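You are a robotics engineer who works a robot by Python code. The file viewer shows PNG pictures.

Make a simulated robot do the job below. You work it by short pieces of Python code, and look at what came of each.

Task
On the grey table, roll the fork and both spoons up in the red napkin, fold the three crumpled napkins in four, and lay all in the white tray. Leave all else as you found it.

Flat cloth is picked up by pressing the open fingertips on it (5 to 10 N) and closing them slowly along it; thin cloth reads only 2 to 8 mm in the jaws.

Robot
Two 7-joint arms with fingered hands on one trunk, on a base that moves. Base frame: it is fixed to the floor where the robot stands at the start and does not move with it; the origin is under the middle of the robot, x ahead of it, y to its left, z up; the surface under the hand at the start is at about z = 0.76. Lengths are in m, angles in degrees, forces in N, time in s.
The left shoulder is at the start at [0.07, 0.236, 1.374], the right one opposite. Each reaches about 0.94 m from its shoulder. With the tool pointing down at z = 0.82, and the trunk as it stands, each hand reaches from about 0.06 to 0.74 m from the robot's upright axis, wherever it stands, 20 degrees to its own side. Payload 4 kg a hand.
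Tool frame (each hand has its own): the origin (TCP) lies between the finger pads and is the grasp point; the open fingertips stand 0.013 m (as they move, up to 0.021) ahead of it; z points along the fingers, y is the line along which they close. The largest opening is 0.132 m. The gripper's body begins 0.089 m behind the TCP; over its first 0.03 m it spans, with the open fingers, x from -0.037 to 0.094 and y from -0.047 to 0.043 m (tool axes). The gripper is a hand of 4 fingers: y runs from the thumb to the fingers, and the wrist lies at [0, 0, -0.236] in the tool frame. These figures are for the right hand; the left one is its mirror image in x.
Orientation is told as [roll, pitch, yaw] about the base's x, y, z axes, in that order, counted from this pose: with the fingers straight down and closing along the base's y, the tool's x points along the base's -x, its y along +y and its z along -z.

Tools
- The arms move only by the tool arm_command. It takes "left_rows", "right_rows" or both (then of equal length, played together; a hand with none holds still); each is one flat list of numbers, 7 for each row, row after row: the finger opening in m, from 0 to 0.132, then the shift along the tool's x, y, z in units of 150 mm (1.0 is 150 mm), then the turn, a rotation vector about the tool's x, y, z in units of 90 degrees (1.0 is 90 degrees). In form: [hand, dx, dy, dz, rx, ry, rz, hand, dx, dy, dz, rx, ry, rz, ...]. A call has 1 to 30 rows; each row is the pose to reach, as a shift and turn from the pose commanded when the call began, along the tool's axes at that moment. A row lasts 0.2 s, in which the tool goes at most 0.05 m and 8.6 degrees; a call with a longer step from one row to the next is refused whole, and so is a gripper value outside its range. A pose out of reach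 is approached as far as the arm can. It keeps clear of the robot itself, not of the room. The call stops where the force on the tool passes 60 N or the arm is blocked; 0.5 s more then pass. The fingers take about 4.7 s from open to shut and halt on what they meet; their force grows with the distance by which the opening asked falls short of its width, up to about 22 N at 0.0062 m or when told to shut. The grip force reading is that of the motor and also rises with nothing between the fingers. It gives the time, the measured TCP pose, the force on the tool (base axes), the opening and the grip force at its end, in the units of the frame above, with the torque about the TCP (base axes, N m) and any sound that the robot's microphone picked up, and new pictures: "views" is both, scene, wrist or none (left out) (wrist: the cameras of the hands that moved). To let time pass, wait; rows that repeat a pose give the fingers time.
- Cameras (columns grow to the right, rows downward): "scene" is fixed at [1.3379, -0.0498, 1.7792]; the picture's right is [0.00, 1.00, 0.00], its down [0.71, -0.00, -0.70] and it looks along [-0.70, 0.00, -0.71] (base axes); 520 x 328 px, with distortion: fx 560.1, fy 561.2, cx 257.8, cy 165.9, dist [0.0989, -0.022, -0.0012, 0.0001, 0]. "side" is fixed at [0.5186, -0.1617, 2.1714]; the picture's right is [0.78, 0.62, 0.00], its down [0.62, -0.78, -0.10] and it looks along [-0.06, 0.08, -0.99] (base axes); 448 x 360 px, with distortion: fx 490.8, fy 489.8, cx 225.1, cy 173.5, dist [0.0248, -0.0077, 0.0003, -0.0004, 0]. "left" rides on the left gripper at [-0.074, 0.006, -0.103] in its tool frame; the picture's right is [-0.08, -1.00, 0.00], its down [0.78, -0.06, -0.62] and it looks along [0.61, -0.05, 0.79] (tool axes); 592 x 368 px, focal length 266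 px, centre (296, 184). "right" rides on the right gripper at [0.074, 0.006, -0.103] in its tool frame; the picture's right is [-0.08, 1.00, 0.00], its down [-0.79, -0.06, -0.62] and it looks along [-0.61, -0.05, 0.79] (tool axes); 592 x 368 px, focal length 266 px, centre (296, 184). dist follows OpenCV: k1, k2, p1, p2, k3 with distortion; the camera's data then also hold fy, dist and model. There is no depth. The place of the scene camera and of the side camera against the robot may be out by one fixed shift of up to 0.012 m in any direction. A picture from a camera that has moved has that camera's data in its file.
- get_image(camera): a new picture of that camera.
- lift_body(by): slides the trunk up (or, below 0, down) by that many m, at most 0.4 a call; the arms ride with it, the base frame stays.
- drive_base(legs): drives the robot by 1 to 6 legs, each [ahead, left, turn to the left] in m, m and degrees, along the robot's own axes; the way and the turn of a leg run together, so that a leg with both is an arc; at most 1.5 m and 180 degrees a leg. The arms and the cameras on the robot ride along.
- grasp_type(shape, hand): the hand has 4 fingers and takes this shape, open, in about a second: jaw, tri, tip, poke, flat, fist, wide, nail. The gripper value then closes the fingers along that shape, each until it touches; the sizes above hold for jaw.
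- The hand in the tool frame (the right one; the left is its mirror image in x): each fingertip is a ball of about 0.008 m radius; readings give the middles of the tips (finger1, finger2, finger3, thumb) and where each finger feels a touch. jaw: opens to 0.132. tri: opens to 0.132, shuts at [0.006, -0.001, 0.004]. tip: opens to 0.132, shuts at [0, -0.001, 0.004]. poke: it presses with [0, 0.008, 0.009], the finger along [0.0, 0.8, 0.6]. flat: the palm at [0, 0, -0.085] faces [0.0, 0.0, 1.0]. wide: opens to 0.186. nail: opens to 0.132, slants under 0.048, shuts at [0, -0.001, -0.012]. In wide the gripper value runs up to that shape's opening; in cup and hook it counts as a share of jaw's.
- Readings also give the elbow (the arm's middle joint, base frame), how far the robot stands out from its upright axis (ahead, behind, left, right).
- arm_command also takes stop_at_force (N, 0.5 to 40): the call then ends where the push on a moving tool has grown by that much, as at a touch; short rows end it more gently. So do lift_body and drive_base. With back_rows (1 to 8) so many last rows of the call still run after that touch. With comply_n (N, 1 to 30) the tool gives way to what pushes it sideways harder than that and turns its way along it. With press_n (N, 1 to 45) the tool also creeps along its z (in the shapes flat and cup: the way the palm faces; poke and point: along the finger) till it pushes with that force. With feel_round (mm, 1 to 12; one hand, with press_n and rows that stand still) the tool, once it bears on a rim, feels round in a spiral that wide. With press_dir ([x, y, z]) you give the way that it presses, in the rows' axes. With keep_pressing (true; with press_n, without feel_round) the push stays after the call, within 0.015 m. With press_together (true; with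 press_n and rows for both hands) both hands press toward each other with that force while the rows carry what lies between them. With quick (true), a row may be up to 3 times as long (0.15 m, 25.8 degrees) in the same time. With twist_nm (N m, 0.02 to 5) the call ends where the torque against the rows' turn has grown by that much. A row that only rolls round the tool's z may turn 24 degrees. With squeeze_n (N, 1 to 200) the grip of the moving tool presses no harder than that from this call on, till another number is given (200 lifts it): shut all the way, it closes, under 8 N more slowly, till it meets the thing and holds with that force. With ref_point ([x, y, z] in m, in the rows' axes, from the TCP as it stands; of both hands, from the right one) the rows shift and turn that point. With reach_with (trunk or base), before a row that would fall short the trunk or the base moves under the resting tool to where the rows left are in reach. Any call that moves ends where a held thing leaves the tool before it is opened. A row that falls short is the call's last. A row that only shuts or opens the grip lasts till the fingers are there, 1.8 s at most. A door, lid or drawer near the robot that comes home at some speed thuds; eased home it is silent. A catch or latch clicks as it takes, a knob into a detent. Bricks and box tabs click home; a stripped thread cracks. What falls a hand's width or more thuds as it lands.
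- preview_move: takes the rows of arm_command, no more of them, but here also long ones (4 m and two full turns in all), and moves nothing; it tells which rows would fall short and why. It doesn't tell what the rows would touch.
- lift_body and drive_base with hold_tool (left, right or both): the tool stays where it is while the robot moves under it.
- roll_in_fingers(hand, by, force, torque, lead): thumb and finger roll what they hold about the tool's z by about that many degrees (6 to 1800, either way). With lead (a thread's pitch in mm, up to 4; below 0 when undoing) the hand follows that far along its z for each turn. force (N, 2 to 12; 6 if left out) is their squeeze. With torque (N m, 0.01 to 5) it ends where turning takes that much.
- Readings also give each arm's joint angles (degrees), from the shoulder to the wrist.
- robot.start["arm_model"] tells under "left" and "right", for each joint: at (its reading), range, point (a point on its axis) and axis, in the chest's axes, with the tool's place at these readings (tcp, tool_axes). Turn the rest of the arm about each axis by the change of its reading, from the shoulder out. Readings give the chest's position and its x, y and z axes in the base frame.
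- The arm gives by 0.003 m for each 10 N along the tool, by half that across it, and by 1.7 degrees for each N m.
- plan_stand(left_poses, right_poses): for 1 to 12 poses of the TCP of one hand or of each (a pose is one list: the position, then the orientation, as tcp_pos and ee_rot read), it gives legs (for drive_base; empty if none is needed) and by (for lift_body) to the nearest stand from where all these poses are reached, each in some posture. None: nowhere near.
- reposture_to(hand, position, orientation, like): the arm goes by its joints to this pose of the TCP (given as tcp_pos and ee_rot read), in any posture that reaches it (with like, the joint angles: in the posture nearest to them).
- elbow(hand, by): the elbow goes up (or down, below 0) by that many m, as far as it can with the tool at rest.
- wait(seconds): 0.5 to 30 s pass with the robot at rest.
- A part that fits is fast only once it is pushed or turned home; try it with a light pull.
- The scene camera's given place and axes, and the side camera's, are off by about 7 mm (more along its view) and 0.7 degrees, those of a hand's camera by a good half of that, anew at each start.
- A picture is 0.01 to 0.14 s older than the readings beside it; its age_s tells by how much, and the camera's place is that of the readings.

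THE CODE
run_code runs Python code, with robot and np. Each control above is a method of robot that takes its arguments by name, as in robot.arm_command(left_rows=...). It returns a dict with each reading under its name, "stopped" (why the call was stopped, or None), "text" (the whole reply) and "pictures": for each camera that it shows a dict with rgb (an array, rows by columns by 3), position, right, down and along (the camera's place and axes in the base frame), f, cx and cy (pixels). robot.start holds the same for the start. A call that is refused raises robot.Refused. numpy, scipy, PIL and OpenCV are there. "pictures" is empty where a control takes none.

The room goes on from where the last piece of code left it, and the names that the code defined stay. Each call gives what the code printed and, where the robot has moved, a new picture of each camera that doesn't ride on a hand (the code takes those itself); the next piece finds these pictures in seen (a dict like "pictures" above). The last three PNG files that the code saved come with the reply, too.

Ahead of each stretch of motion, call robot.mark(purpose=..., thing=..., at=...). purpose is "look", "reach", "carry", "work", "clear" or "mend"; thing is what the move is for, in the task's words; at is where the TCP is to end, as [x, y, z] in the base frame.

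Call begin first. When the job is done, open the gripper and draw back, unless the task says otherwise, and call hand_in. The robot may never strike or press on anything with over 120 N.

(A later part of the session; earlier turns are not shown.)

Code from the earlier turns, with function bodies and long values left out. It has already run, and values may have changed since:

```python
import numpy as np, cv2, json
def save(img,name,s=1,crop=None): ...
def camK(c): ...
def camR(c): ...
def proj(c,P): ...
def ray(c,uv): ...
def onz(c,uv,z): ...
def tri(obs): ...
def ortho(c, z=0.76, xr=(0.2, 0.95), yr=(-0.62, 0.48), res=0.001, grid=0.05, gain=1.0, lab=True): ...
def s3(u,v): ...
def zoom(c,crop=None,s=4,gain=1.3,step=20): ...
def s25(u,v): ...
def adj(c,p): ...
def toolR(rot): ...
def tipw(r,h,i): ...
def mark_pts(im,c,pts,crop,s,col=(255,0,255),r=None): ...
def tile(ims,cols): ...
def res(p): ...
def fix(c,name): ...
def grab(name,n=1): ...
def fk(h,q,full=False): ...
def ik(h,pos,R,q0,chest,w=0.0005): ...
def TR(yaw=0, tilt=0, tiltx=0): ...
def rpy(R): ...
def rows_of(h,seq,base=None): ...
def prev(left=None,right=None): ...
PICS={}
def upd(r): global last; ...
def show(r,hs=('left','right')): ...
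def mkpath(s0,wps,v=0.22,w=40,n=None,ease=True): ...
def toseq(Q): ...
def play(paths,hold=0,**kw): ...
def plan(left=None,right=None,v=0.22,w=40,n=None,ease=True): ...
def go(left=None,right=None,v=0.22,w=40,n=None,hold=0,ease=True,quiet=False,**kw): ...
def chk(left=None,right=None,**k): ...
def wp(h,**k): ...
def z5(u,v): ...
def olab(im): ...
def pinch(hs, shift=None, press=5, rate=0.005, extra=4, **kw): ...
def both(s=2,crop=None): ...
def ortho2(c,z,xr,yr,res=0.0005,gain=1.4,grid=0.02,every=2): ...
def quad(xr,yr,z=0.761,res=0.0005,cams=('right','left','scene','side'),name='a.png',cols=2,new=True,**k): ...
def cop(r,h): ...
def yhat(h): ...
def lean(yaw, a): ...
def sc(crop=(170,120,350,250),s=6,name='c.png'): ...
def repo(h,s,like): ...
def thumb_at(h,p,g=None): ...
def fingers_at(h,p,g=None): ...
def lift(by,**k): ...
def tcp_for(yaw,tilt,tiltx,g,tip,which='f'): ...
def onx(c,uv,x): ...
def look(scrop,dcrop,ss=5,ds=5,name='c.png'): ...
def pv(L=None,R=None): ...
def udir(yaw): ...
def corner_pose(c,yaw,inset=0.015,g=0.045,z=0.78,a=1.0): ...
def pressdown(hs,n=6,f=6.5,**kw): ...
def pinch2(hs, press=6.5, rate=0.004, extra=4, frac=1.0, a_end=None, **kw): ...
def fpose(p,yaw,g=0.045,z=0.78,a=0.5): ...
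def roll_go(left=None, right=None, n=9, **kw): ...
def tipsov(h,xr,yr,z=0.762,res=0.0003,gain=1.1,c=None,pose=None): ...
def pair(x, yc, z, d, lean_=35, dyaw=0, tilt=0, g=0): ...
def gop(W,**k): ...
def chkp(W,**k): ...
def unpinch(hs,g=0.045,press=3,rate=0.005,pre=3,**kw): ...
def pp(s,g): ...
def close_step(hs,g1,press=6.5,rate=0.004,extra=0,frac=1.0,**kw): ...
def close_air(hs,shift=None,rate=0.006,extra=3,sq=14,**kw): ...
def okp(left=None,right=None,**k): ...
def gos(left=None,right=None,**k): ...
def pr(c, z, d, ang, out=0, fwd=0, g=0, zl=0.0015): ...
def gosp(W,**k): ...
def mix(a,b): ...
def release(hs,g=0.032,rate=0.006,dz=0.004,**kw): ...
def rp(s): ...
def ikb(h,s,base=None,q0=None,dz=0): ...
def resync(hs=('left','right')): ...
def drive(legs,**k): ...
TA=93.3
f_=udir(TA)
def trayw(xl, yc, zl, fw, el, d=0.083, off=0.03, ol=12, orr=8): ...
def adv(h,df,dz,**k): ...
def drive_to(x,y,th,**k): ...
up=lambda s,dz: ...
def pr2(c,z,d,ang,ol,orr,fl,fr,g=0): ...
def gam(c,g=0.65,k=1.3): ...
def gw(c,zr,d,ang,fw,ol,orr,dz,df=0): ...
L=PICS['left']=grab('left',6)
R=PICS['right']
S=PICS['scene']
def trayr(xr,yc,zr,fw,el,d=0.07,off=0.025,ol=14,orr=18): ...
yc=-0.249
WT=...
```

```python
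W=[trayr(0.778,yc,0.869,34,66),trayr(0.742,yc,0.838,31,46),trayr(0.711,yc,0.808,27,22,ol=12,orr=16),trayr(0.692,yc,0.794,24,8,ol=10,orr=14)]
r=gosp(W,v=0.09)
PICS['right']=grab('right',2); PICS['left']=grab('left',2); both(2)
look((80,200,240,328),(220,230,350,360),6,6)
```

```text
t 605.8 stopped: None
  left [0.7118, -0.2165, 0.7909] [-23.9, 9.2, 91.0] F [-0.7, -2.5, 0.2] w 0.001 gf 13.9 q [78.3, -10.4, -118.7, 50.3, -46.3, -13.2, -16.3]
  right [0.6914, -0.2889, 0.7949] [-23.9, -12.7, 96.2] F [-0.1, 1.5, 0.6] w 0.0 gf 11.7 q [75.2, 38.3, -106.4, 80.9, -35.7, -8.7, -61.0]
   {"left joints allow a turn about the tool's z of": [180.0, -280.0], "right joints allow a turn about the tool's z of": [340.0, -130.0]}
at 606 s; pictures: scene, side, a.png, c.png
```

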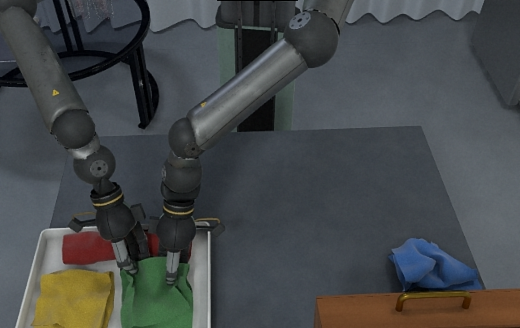

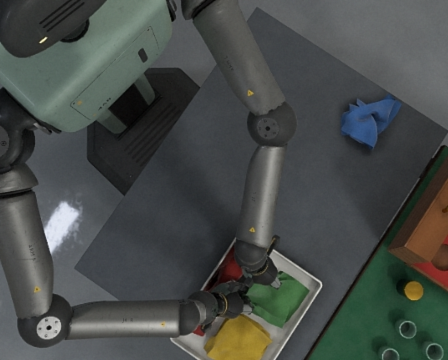

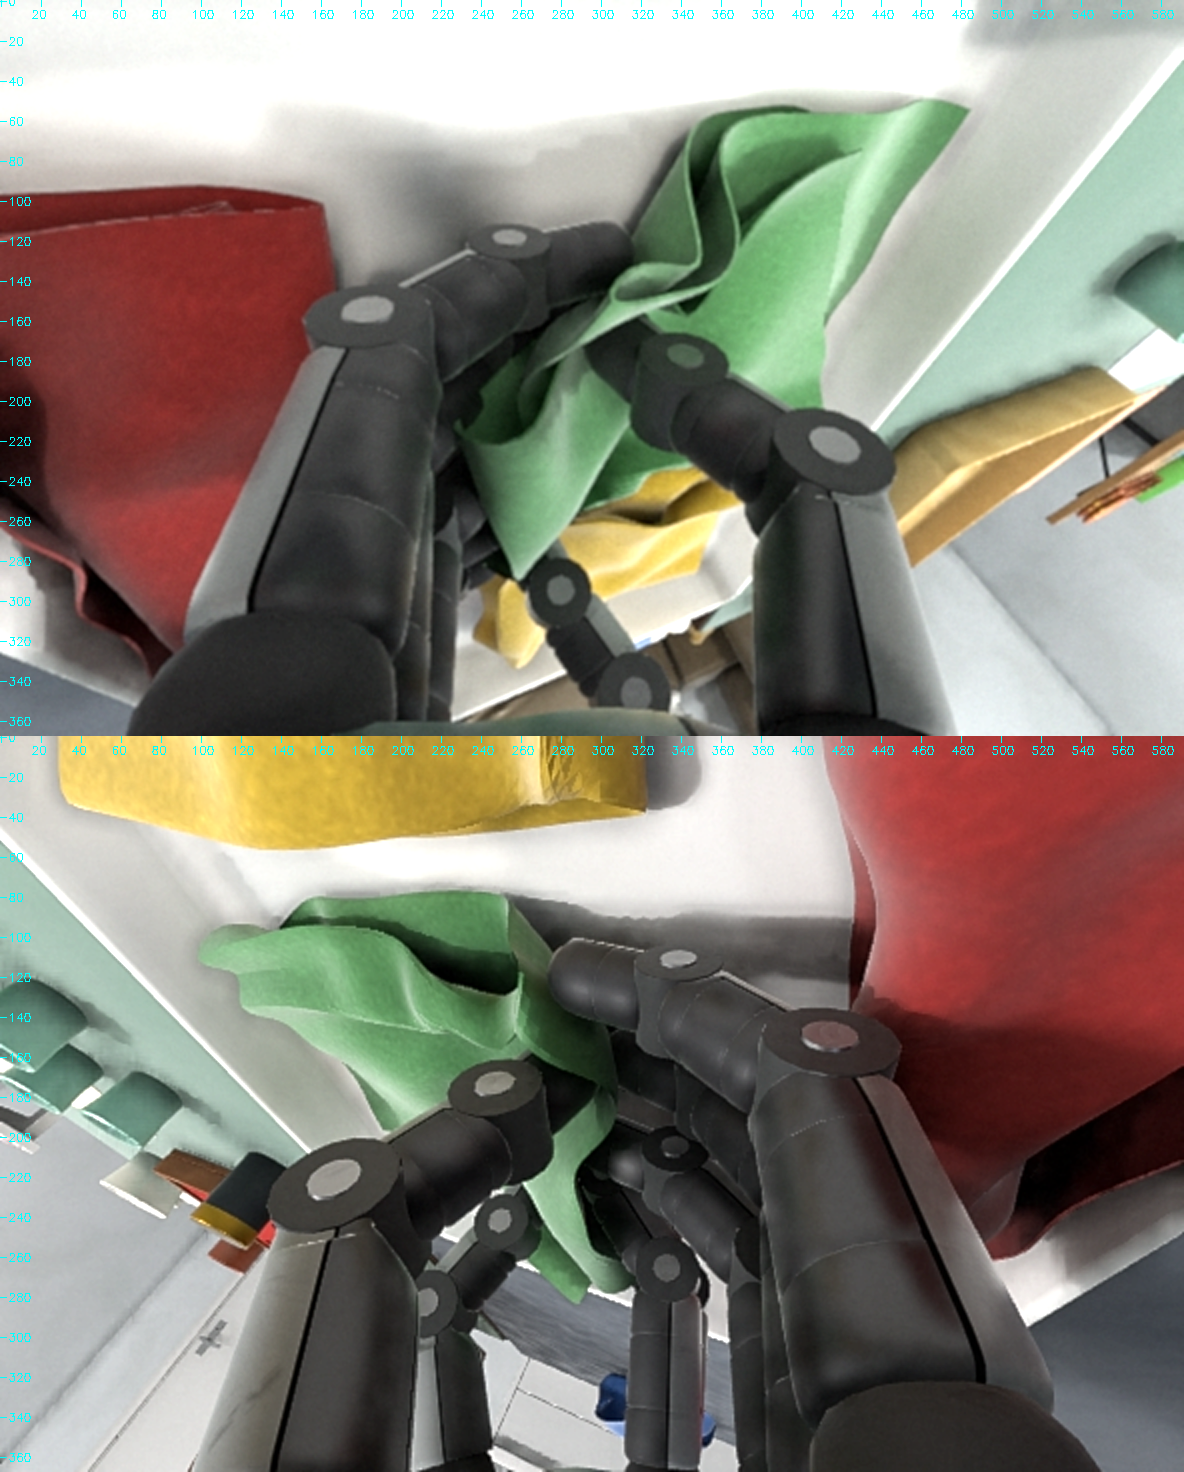

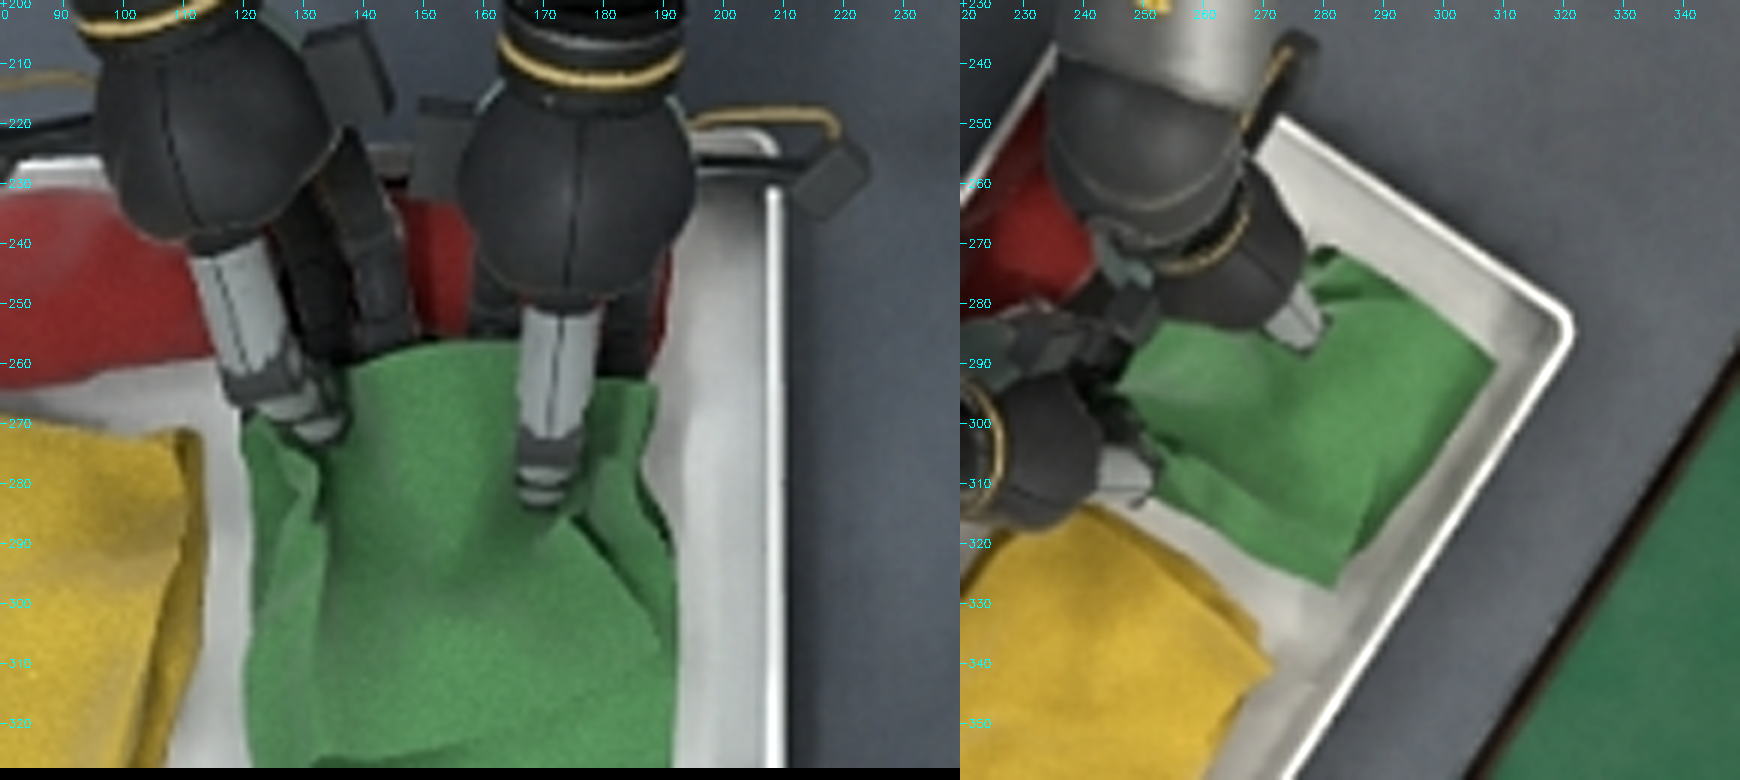

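```python
r=gos([adv('left',0.012,-0.002)],[adv('right',0.004,-0.002)],v=0.05)
robot.mark(purpose='clear',thing='green napkin',at=[0.66,-0.25,0.87])
r=gos([adv('left',0.013,0.003,g=0.026,dtilt=6)],[adv('right',0.013,0.003,g=0.026,dtilt=8)],n=7)
r=gos([adv('left',0.014,0.010,dtilt=4),adv('left',0.028,0.035,dtilt=6,g=0.034),adv('left',0.01,0.085,dtilt=4,dy=0.05,g=0.046)],[adv('right',0.008,0.012,dtilt=4),adv('right',0.018,0.035,dtilt=6,g=0.034),adv('right',-0.01,0.085,dtilt=2,dy=-0.03,g=0.046)],v=0.12)
PICS['right']=grab('right',2); PICS['left']=grab('left',2); both(2)
look((80,200,240,328),(220,230,350,360),6,6)
```

```text
t 606.7 stopped: None
  left [0.701, -0.2175, 0.7905] [-23.9, 9.1, 91.5] F [-0.4, -1.8, 0.3] w 0.0006 gf 14.3 q [78.4, -9.9, -118.2, 52.9, -47.2, -15.1, -14.6]
  right [0.6878, -0.2879, 0.7917] [-23.9, -12.6, 96.2] F [-0.5, 1.3, 0.4] w 0.0 gf 11.8 q [74.8, 38.5, -106.4, 81.4, -35.4, -9.2, -61.0]
   {"left joints allow a turn about the tool's z of": [180.0, -290.0], "right joints allow a turn about the tool's z of": [340.0, -130.0]}
t 608.6 stopped: None
  left [0.6877, -0.2181, 0.7937] [-18.3, 9.2, 91.4] F [-0.3, -1.6, 0.5] w 0.0259 gf 0.1 q [78.9, -9.7, -116.3, 51.9, -50.0, -9.4, -16.0]
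  right [0.6752, -0.2888, 0.795] [-16.4, -13.7, 96.1] F [-0.4, 1.1, 0.3] w 0.0266 gf 0.2 q [76.9, 36.3, -106.2, 77.5, -43.2, -1.7, -59.9]
   {"left joints allow a turn about the tool's z of": [180.0, -290.0], "right joints allow a turn about the tool's z of": [350.0, -130.0]}
t 611.2 stopped: None
  left [0.6776, -0.1687, 0.8767] [-13.7, 8.8, 91.5] F [-0.3, -1.8, 0.4] w 0.0453 gf 0.1 q [88.1, 2.4, -109.0, 70.4, -59.6, -7.0, -12.7]
  right [0.6857, -0.3186, 0.8793] [-14.1, -13.9, 96.6] F [-0.5, 1.3, -0.1] w 0.0456 gf 0.2 q [85.5, 39.7, -103.8, 79.3, -53.9, 5.0, -60.2]
   {"left joints allow a turn about the tool's z of": [180.0, -260.0], "right joints allow a turn about the tool's z of": [250.0, -130.0]}
at 611 s; pictures: scene, side, a.png, c.png
```

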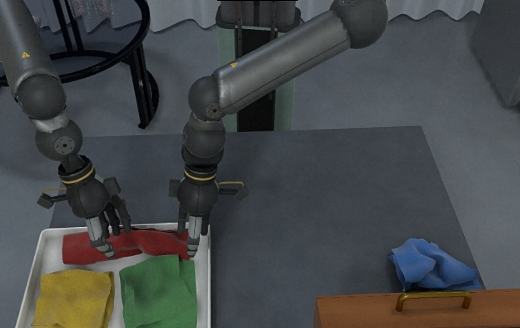

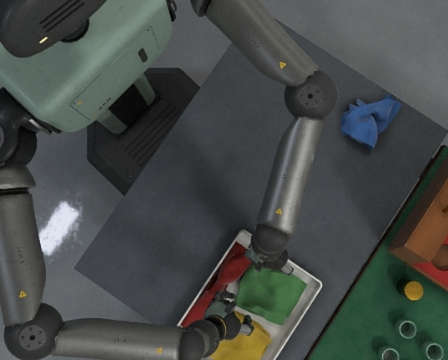

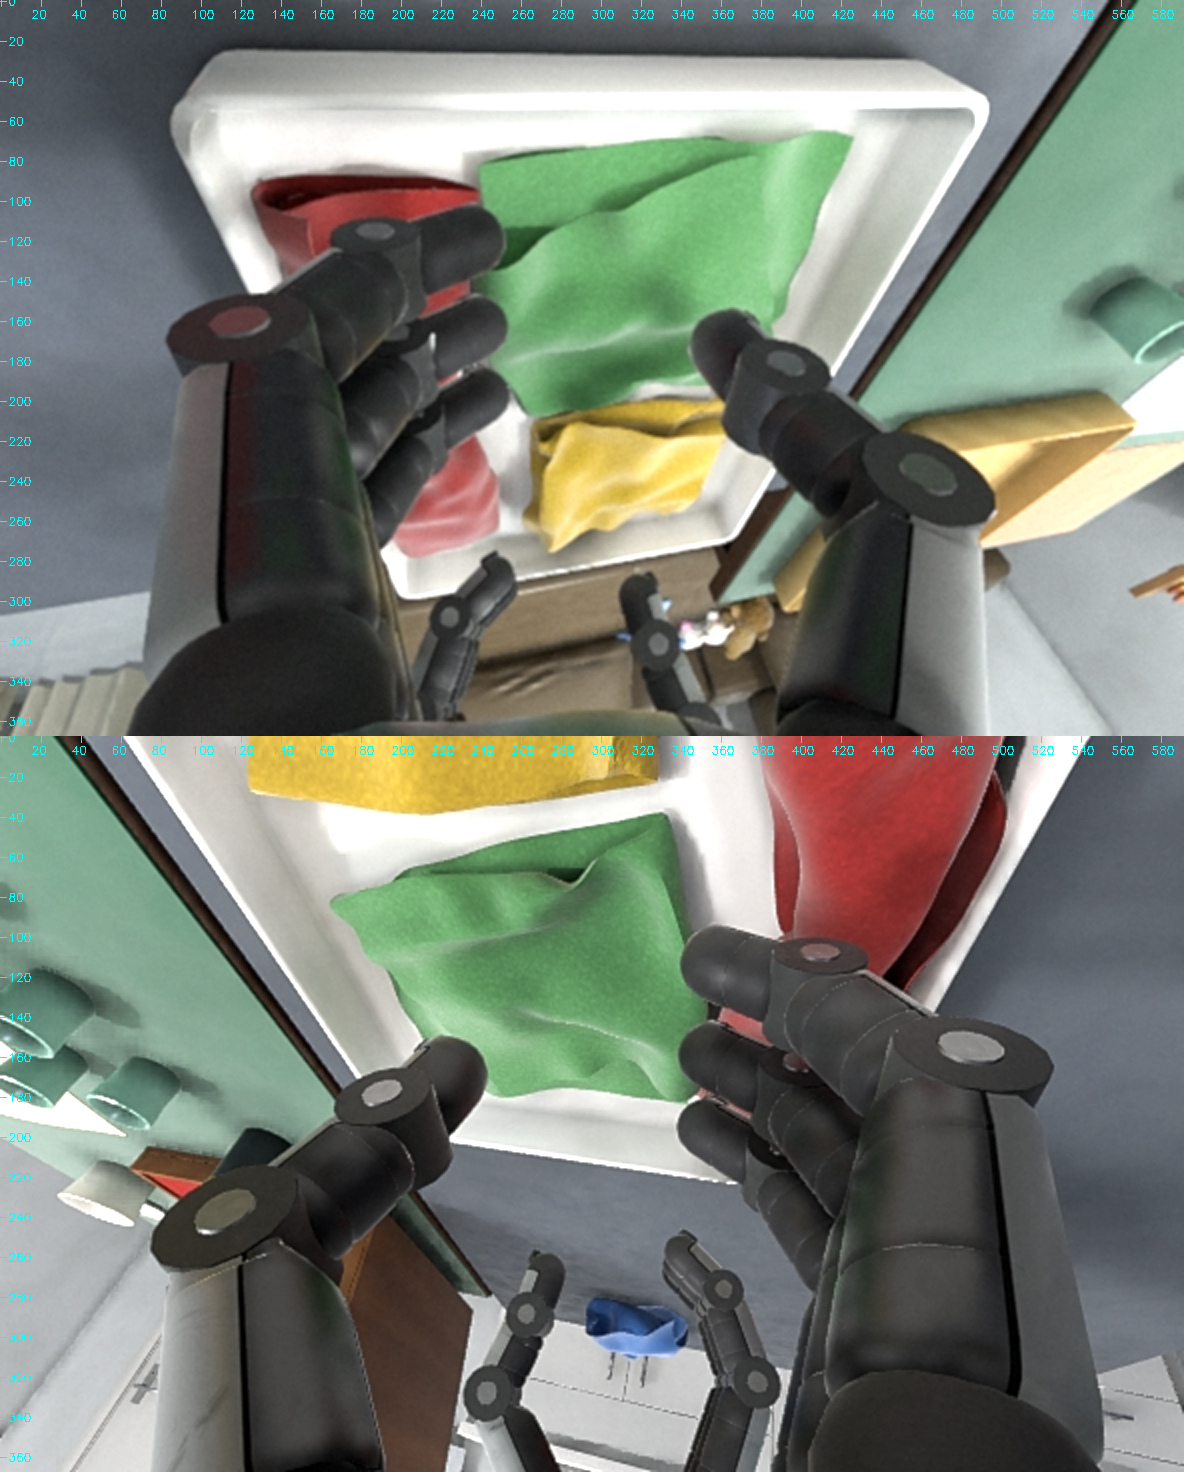

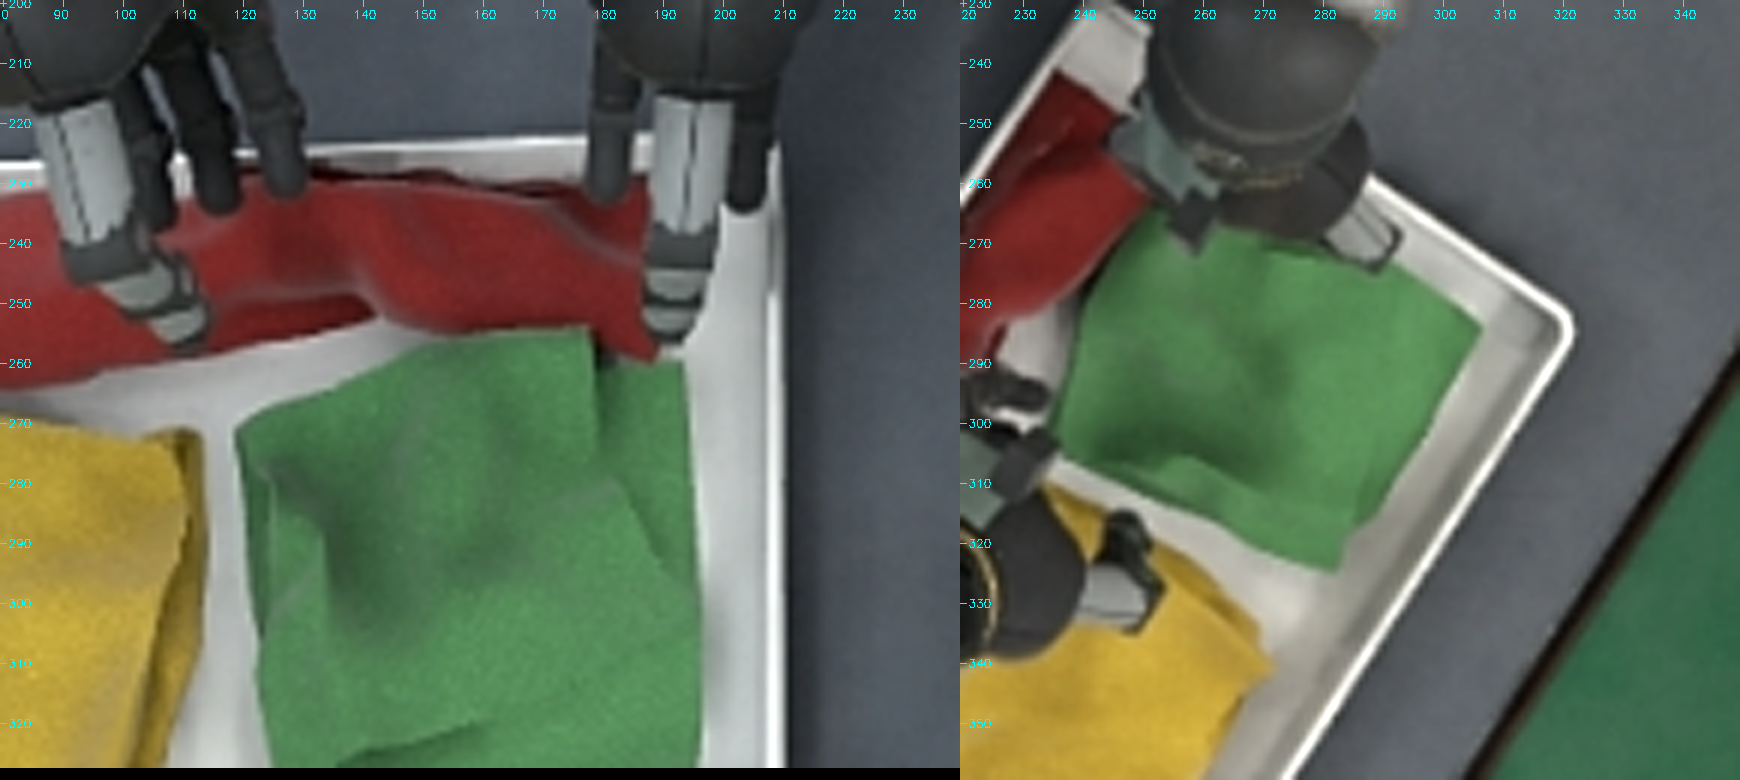

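```python
quad((0.62,0.86),(-0.35,-0.11),z=0.771,res=0.0004,name='a.png',gain=1.15)
save(zoom(grab('left',6),(220,50,450,220),7,1.1,10),'b.png')
```

```text
at 611 s; pictures: a.png, b.png
```

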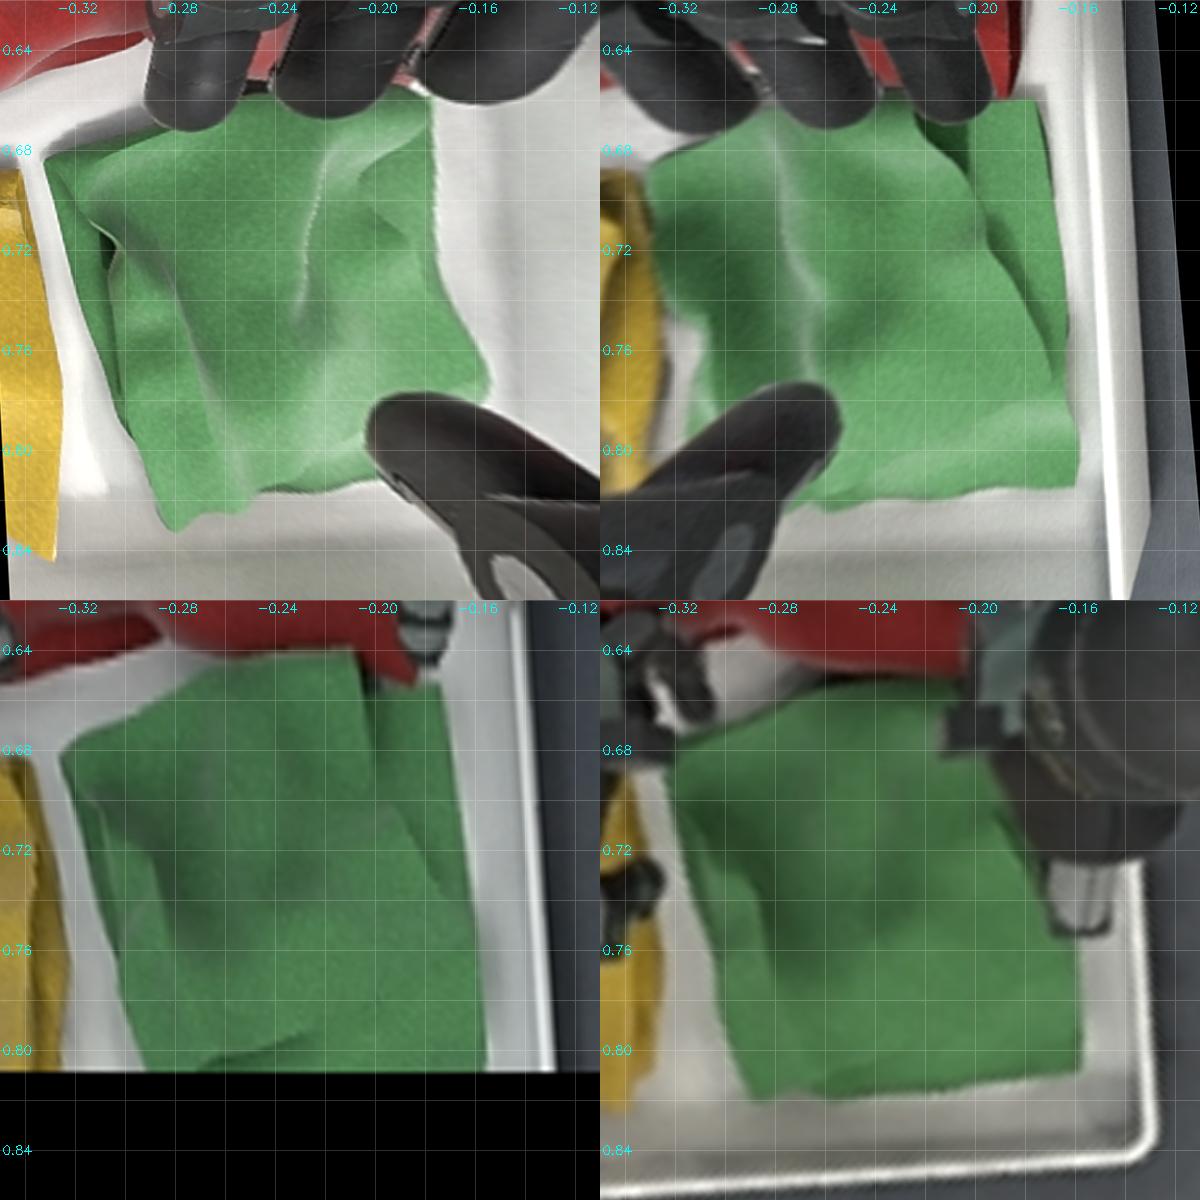

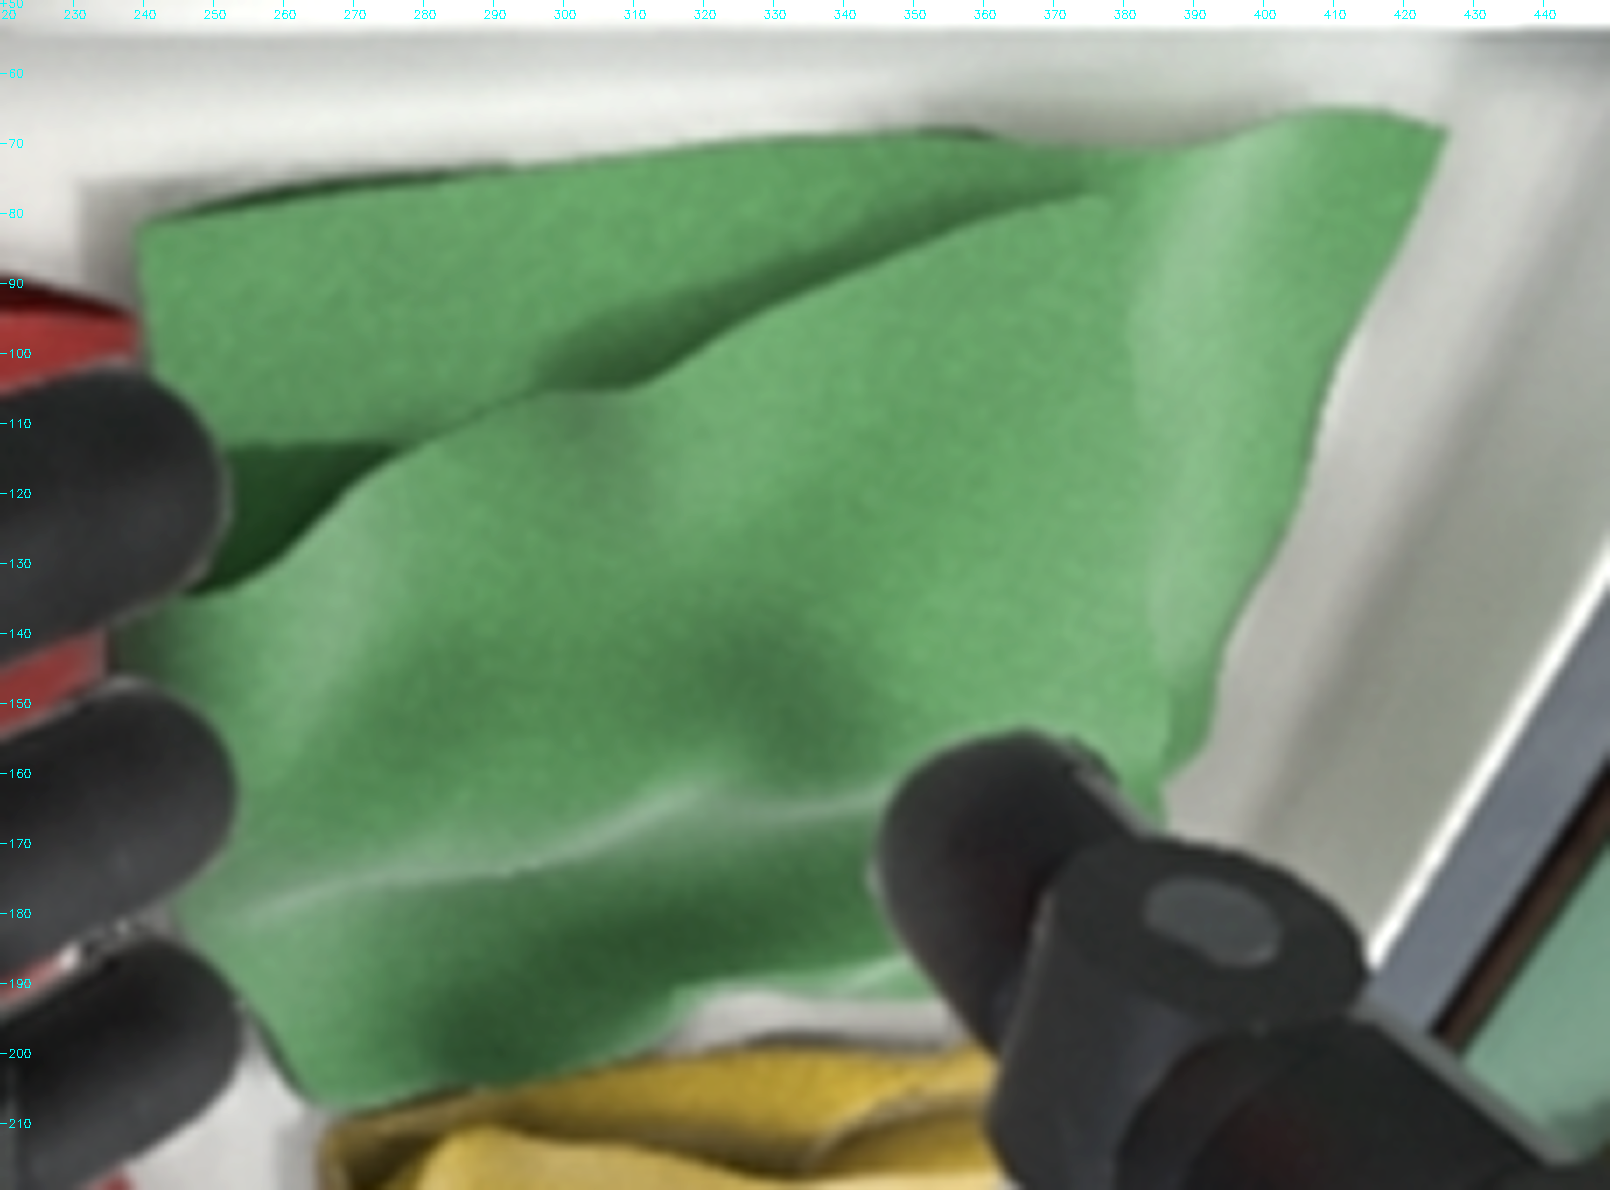

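```python
PICS['scene']=grab('scene',8); PICS['side']=grab('side',8); SB=PICS['scene']; DB=PICS['side']
robot.mark(purpose='reach',thing='blue napkin',at=[0.63,0.30,0.87])
l1=[0.66,0.05,0.92,-245,-8,-6,0.07]; l2=[0.635,0.30,0.875,-195,-6,0,0.09]
r1=[0.62,-0.18,0.92,92,-8,12,0.046]; r2=[0.60,0.03,0.90,90,-4,14,0.046]
r=gos([l1,l2],[r1,r2],v=0.25)
LB=PICS['left']=grab('left',6); RB=PICS['right']=grab('right',6)
save(zoom(LB,(140,20,480,280),5,1.1,20),'a.png')
save(zoom(RB,(180,170,380,330),7,1.1,10),'b.png')
save(np.hstack([ortho2(SB,0.765,(0.56,0.78),(0.22,0.46),0.0003),ortho2(DB,0.765,(0.56,0.78),(0.22,0.46),0.0003)]),'c.png')
```

```text
t 615.0 stopped: None
  left [0.6351, 0.2993, 0.8753] [-1.5, 5.9, 165.0] F [-0.4, -1.6, 0.3] w 0.0867 gf 0.1 q [88.9, 61.8, -107.2, 94.7, -67.0, -5.9, 23.4]
  right [0.6008, 0.0303, 0.9015] [-4.0, -14.1, 89.9] F [-0.4, 0.7, -0.4] w 0.0456 gf 0.0 q [84.5, 0.5, -98.0, 76.0, -66.1, -2.3, -20.6]
   {"left joints allow a turn about the tool's z of": [200.0, -150.0], "right joints allow a turn about the tool's z of": [200.0, -180.0]}
at 615 s; pictures: scene, side, a.png, b.png, c.png
```

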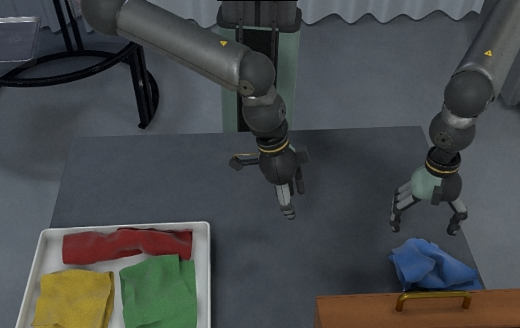

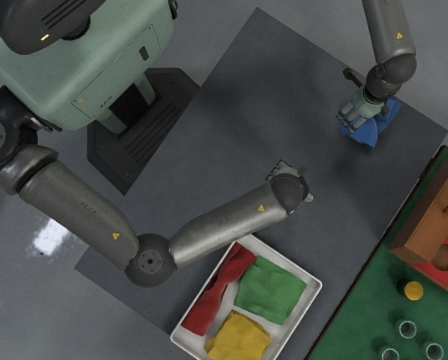

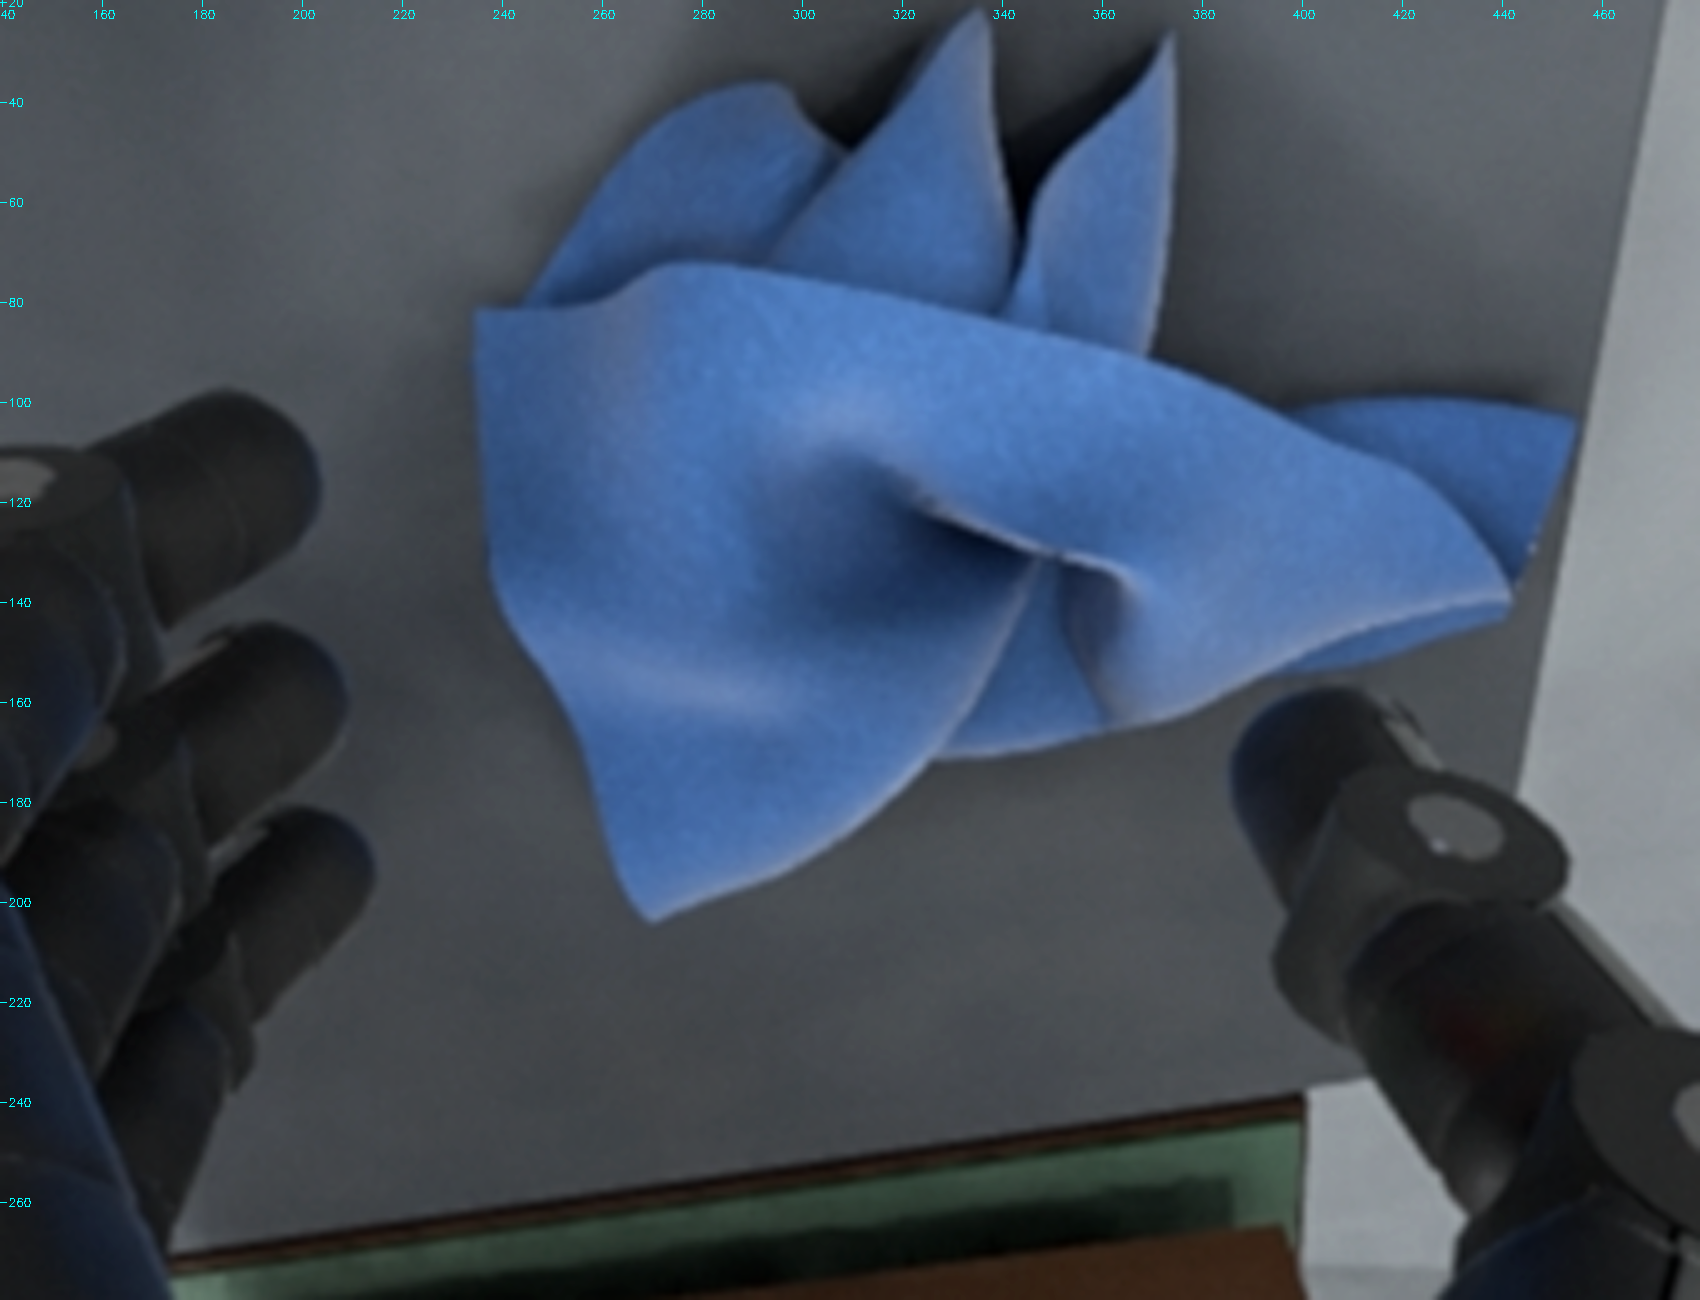

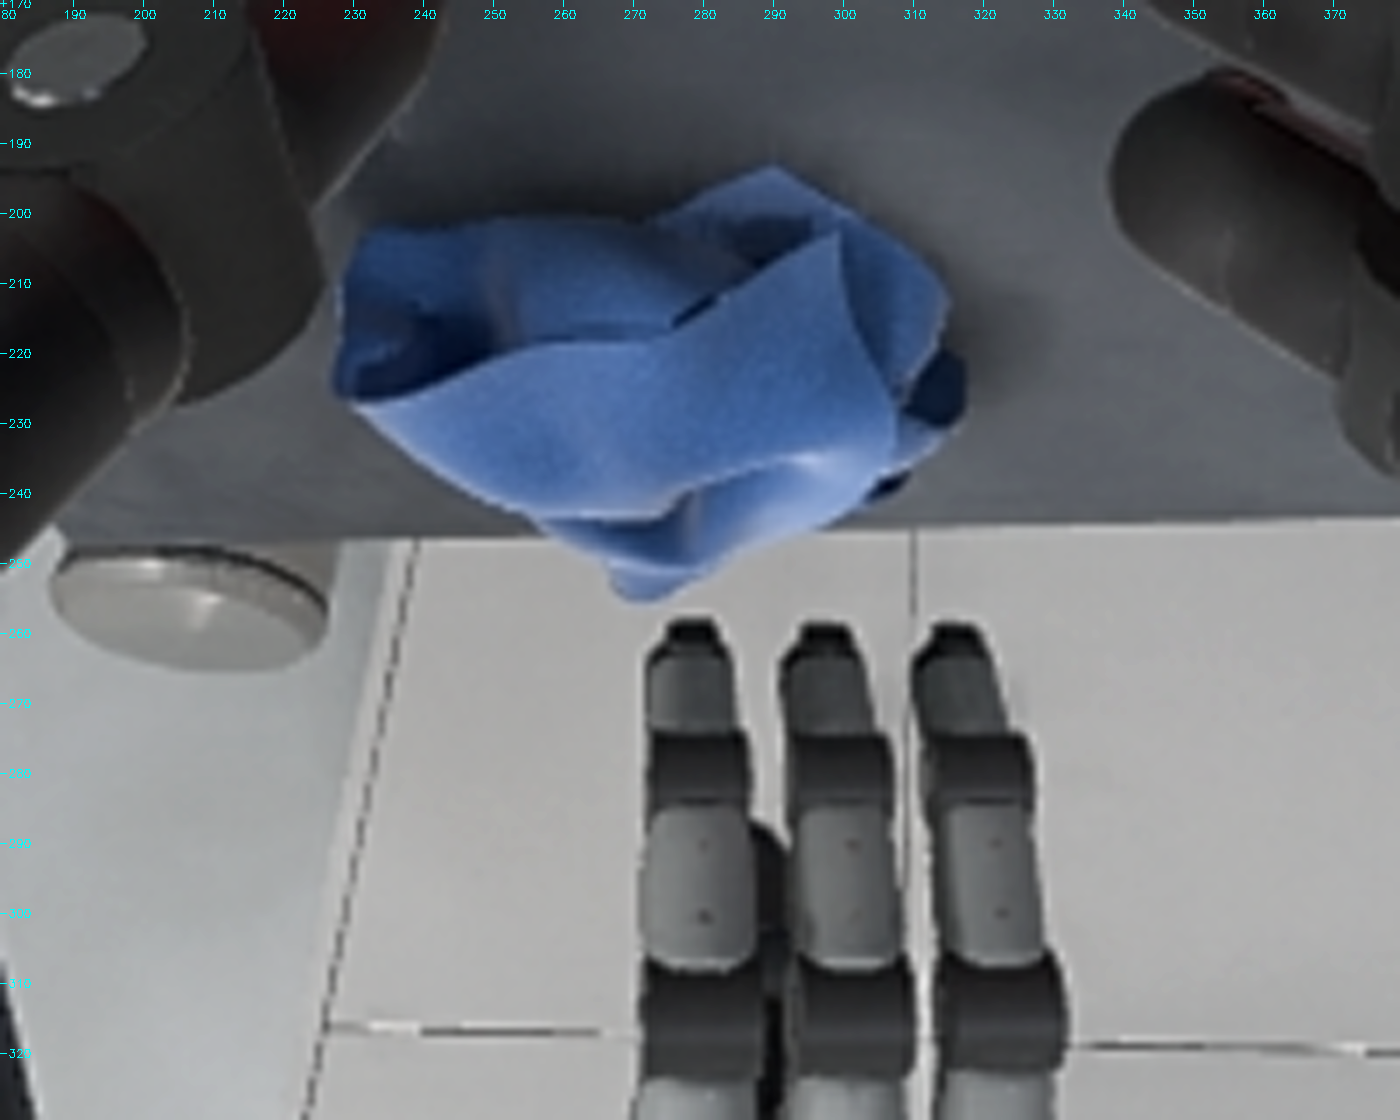

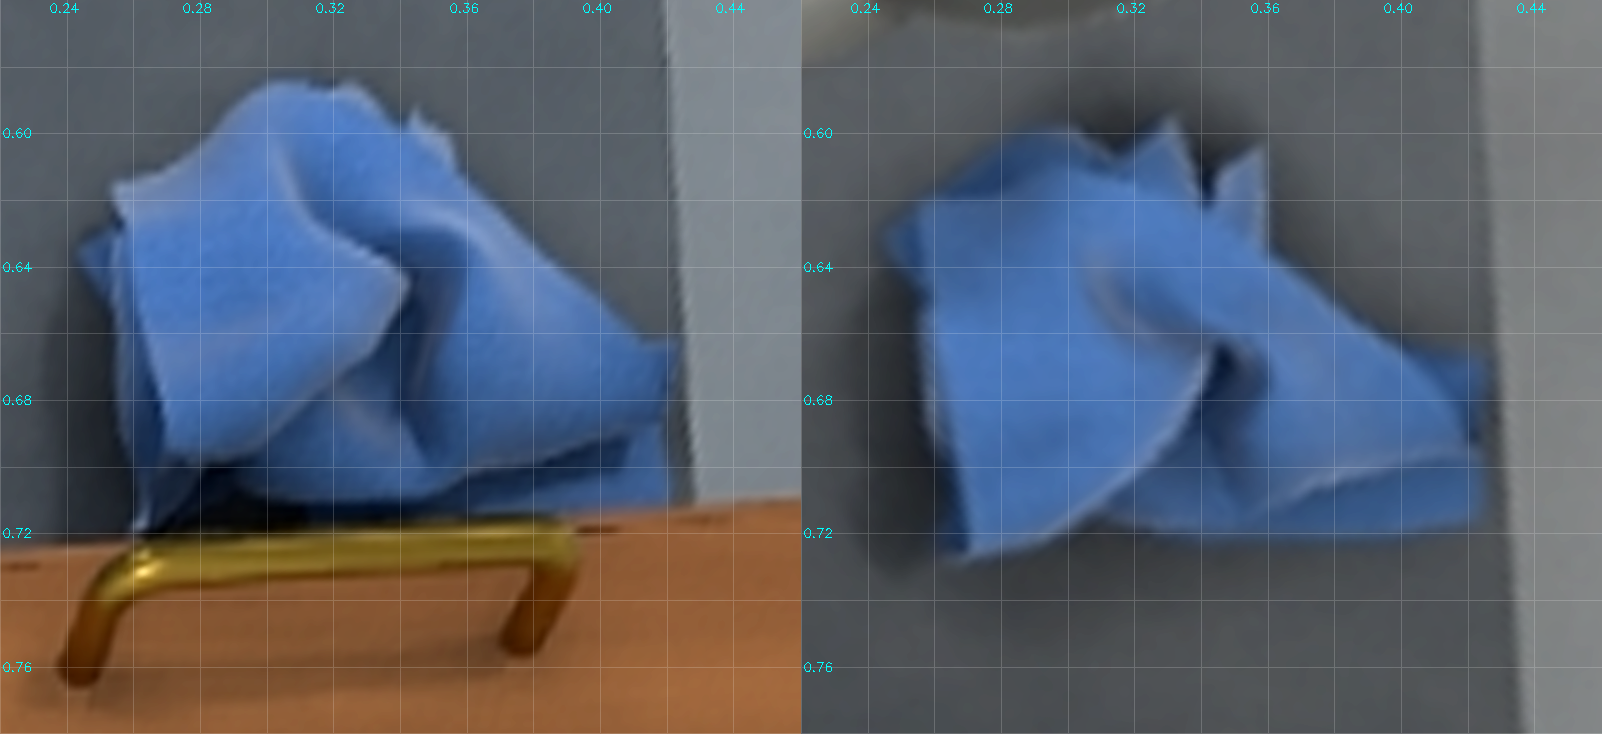

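```python
L=LB;R=RB
for nm,o in [('B1',[(L,(235,82)),(R,(299,203))]),('hemR',[(L,(238,133)),(R,(275,219))]),('hemR2',[(L,(255,163)),(R,(255,219))]),('far',[(L,(270,203)),(R,(231,227))]),('hemN',[(L,(255,81)),(R,(301,215))]),('hemN2',[(L,(273,72)),(R,(307,228))])]:
    p,e=tri(o); print(nm,p.round(3),np.round(e,4))
print('B2',onz(R,(290,193),0.761), proj(L,onz(R,(290,193),0.761)))
# epipolar check of hem points
im=zoom(R,(220,180,330,260),12,1.2,10)
for k,px in enumerate([(235,82),(236,100),(237,118),(238,133),(245,81),(255,81),(265,75),(275,72),(300,75)]):
    P=np.array([onz(L,px,z)[0] for z in np.arange(0.765,0.826,0.005)]); uv=proj(R,P)
    col=(255,255,0) if k<4 else (255,0,255)
    for j,u in enumerate(uv): cv2.circle(im,(int((u[0]-220+.5)*12),int((u[1]-180+.5)*12)),3 if j%2 else 1,col,-1)
    print(px,P[[1,3,5,7,9]].round(3).tolist())
save(im,'a.png')
```

```text
B1 [0.626 0.255 0.769] [0.0019 0.0019]
hemR [0.656 0.252 0.796] [0.0003 0.0003]
hemR2 [0.686 0.255 0.795] [0.001 0.001]
far [0.722 0.26  0.807] [0.003 0.003]
hemN [0.624 0.272 0.779] [0.002 0.002]
hemN2 [0.615 0.288 0.792] [0.0018 0.0018]
B2 [[0.63578103 0.2396441  0.761     ]] [[221.89907318  91.04333812]]
(235, 82) [[0.627, 0.255, 0.77], [0.623, 0.258, 0.78], [0.62, 0.261, 0.79], [0.616, 0.264, 0.8], [0.612, 0.267, 0.81]]
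(236, 100) [[0.641, 0.251, 0.77], [0.637, 0.254, 0.78], [0.632, 0.257, 0.79], [0.628, 0.26, 0.8], [0.623, 0.263, 0.81]]
(237, 118) [[0.657, 0.246, 0.77], [0.652, 0.25, 0.78], [0.646, 0.253, 0.79], [0.641, 0.256, 0.8], [0.636, 0.26, 0.81]]
(238, 133) [[0.671, 0.242, 0.77], [0.665, 0.246, 0.78], [0.659, 0.249, 0.79], [0.653, 0.253, 0.8], [0.647, 0.256, 0.81]]
(245, 81) [[0.628, 0.263, 0.77], [0.624, 0.265, 0.78], [0.62, 0.268, 0.79], [0.616, 0.27, 0.8], [0.613, 0.273, 0.81]]
(255, 81) [[0.629, 0.27, 0.77], [0.625, 0.272, 0.78], [0.622, 0.275, 0.79], [0.618, 0.277, 0.8], [0.614, 0.279, 0.81]]
(265, 75) [[0.626, 0.279, 0.77], [0.623, 0.281, 0.78], [0.619, 0.282, 0.79], [0.615, 0.284, 0.8], [0.611, 0.286, 0.81]]
(275, 72) [[0.626, 0.287, 0.77], [0.622, 0.288, 0.78], [0.618, 0.289, 0.79], [0.615, 0.291, 0.8], [0.611, 0.292, 0.81]]
(300, 75) [[0.631, 0.305, 0.77], [0.627, 0.305, 0.78], [0.623, 0.305, 0.79], [0.619, 0.306, 0.8], [0.615, 0.306, 0.81]]
at 615 s; pictures: a.png
```

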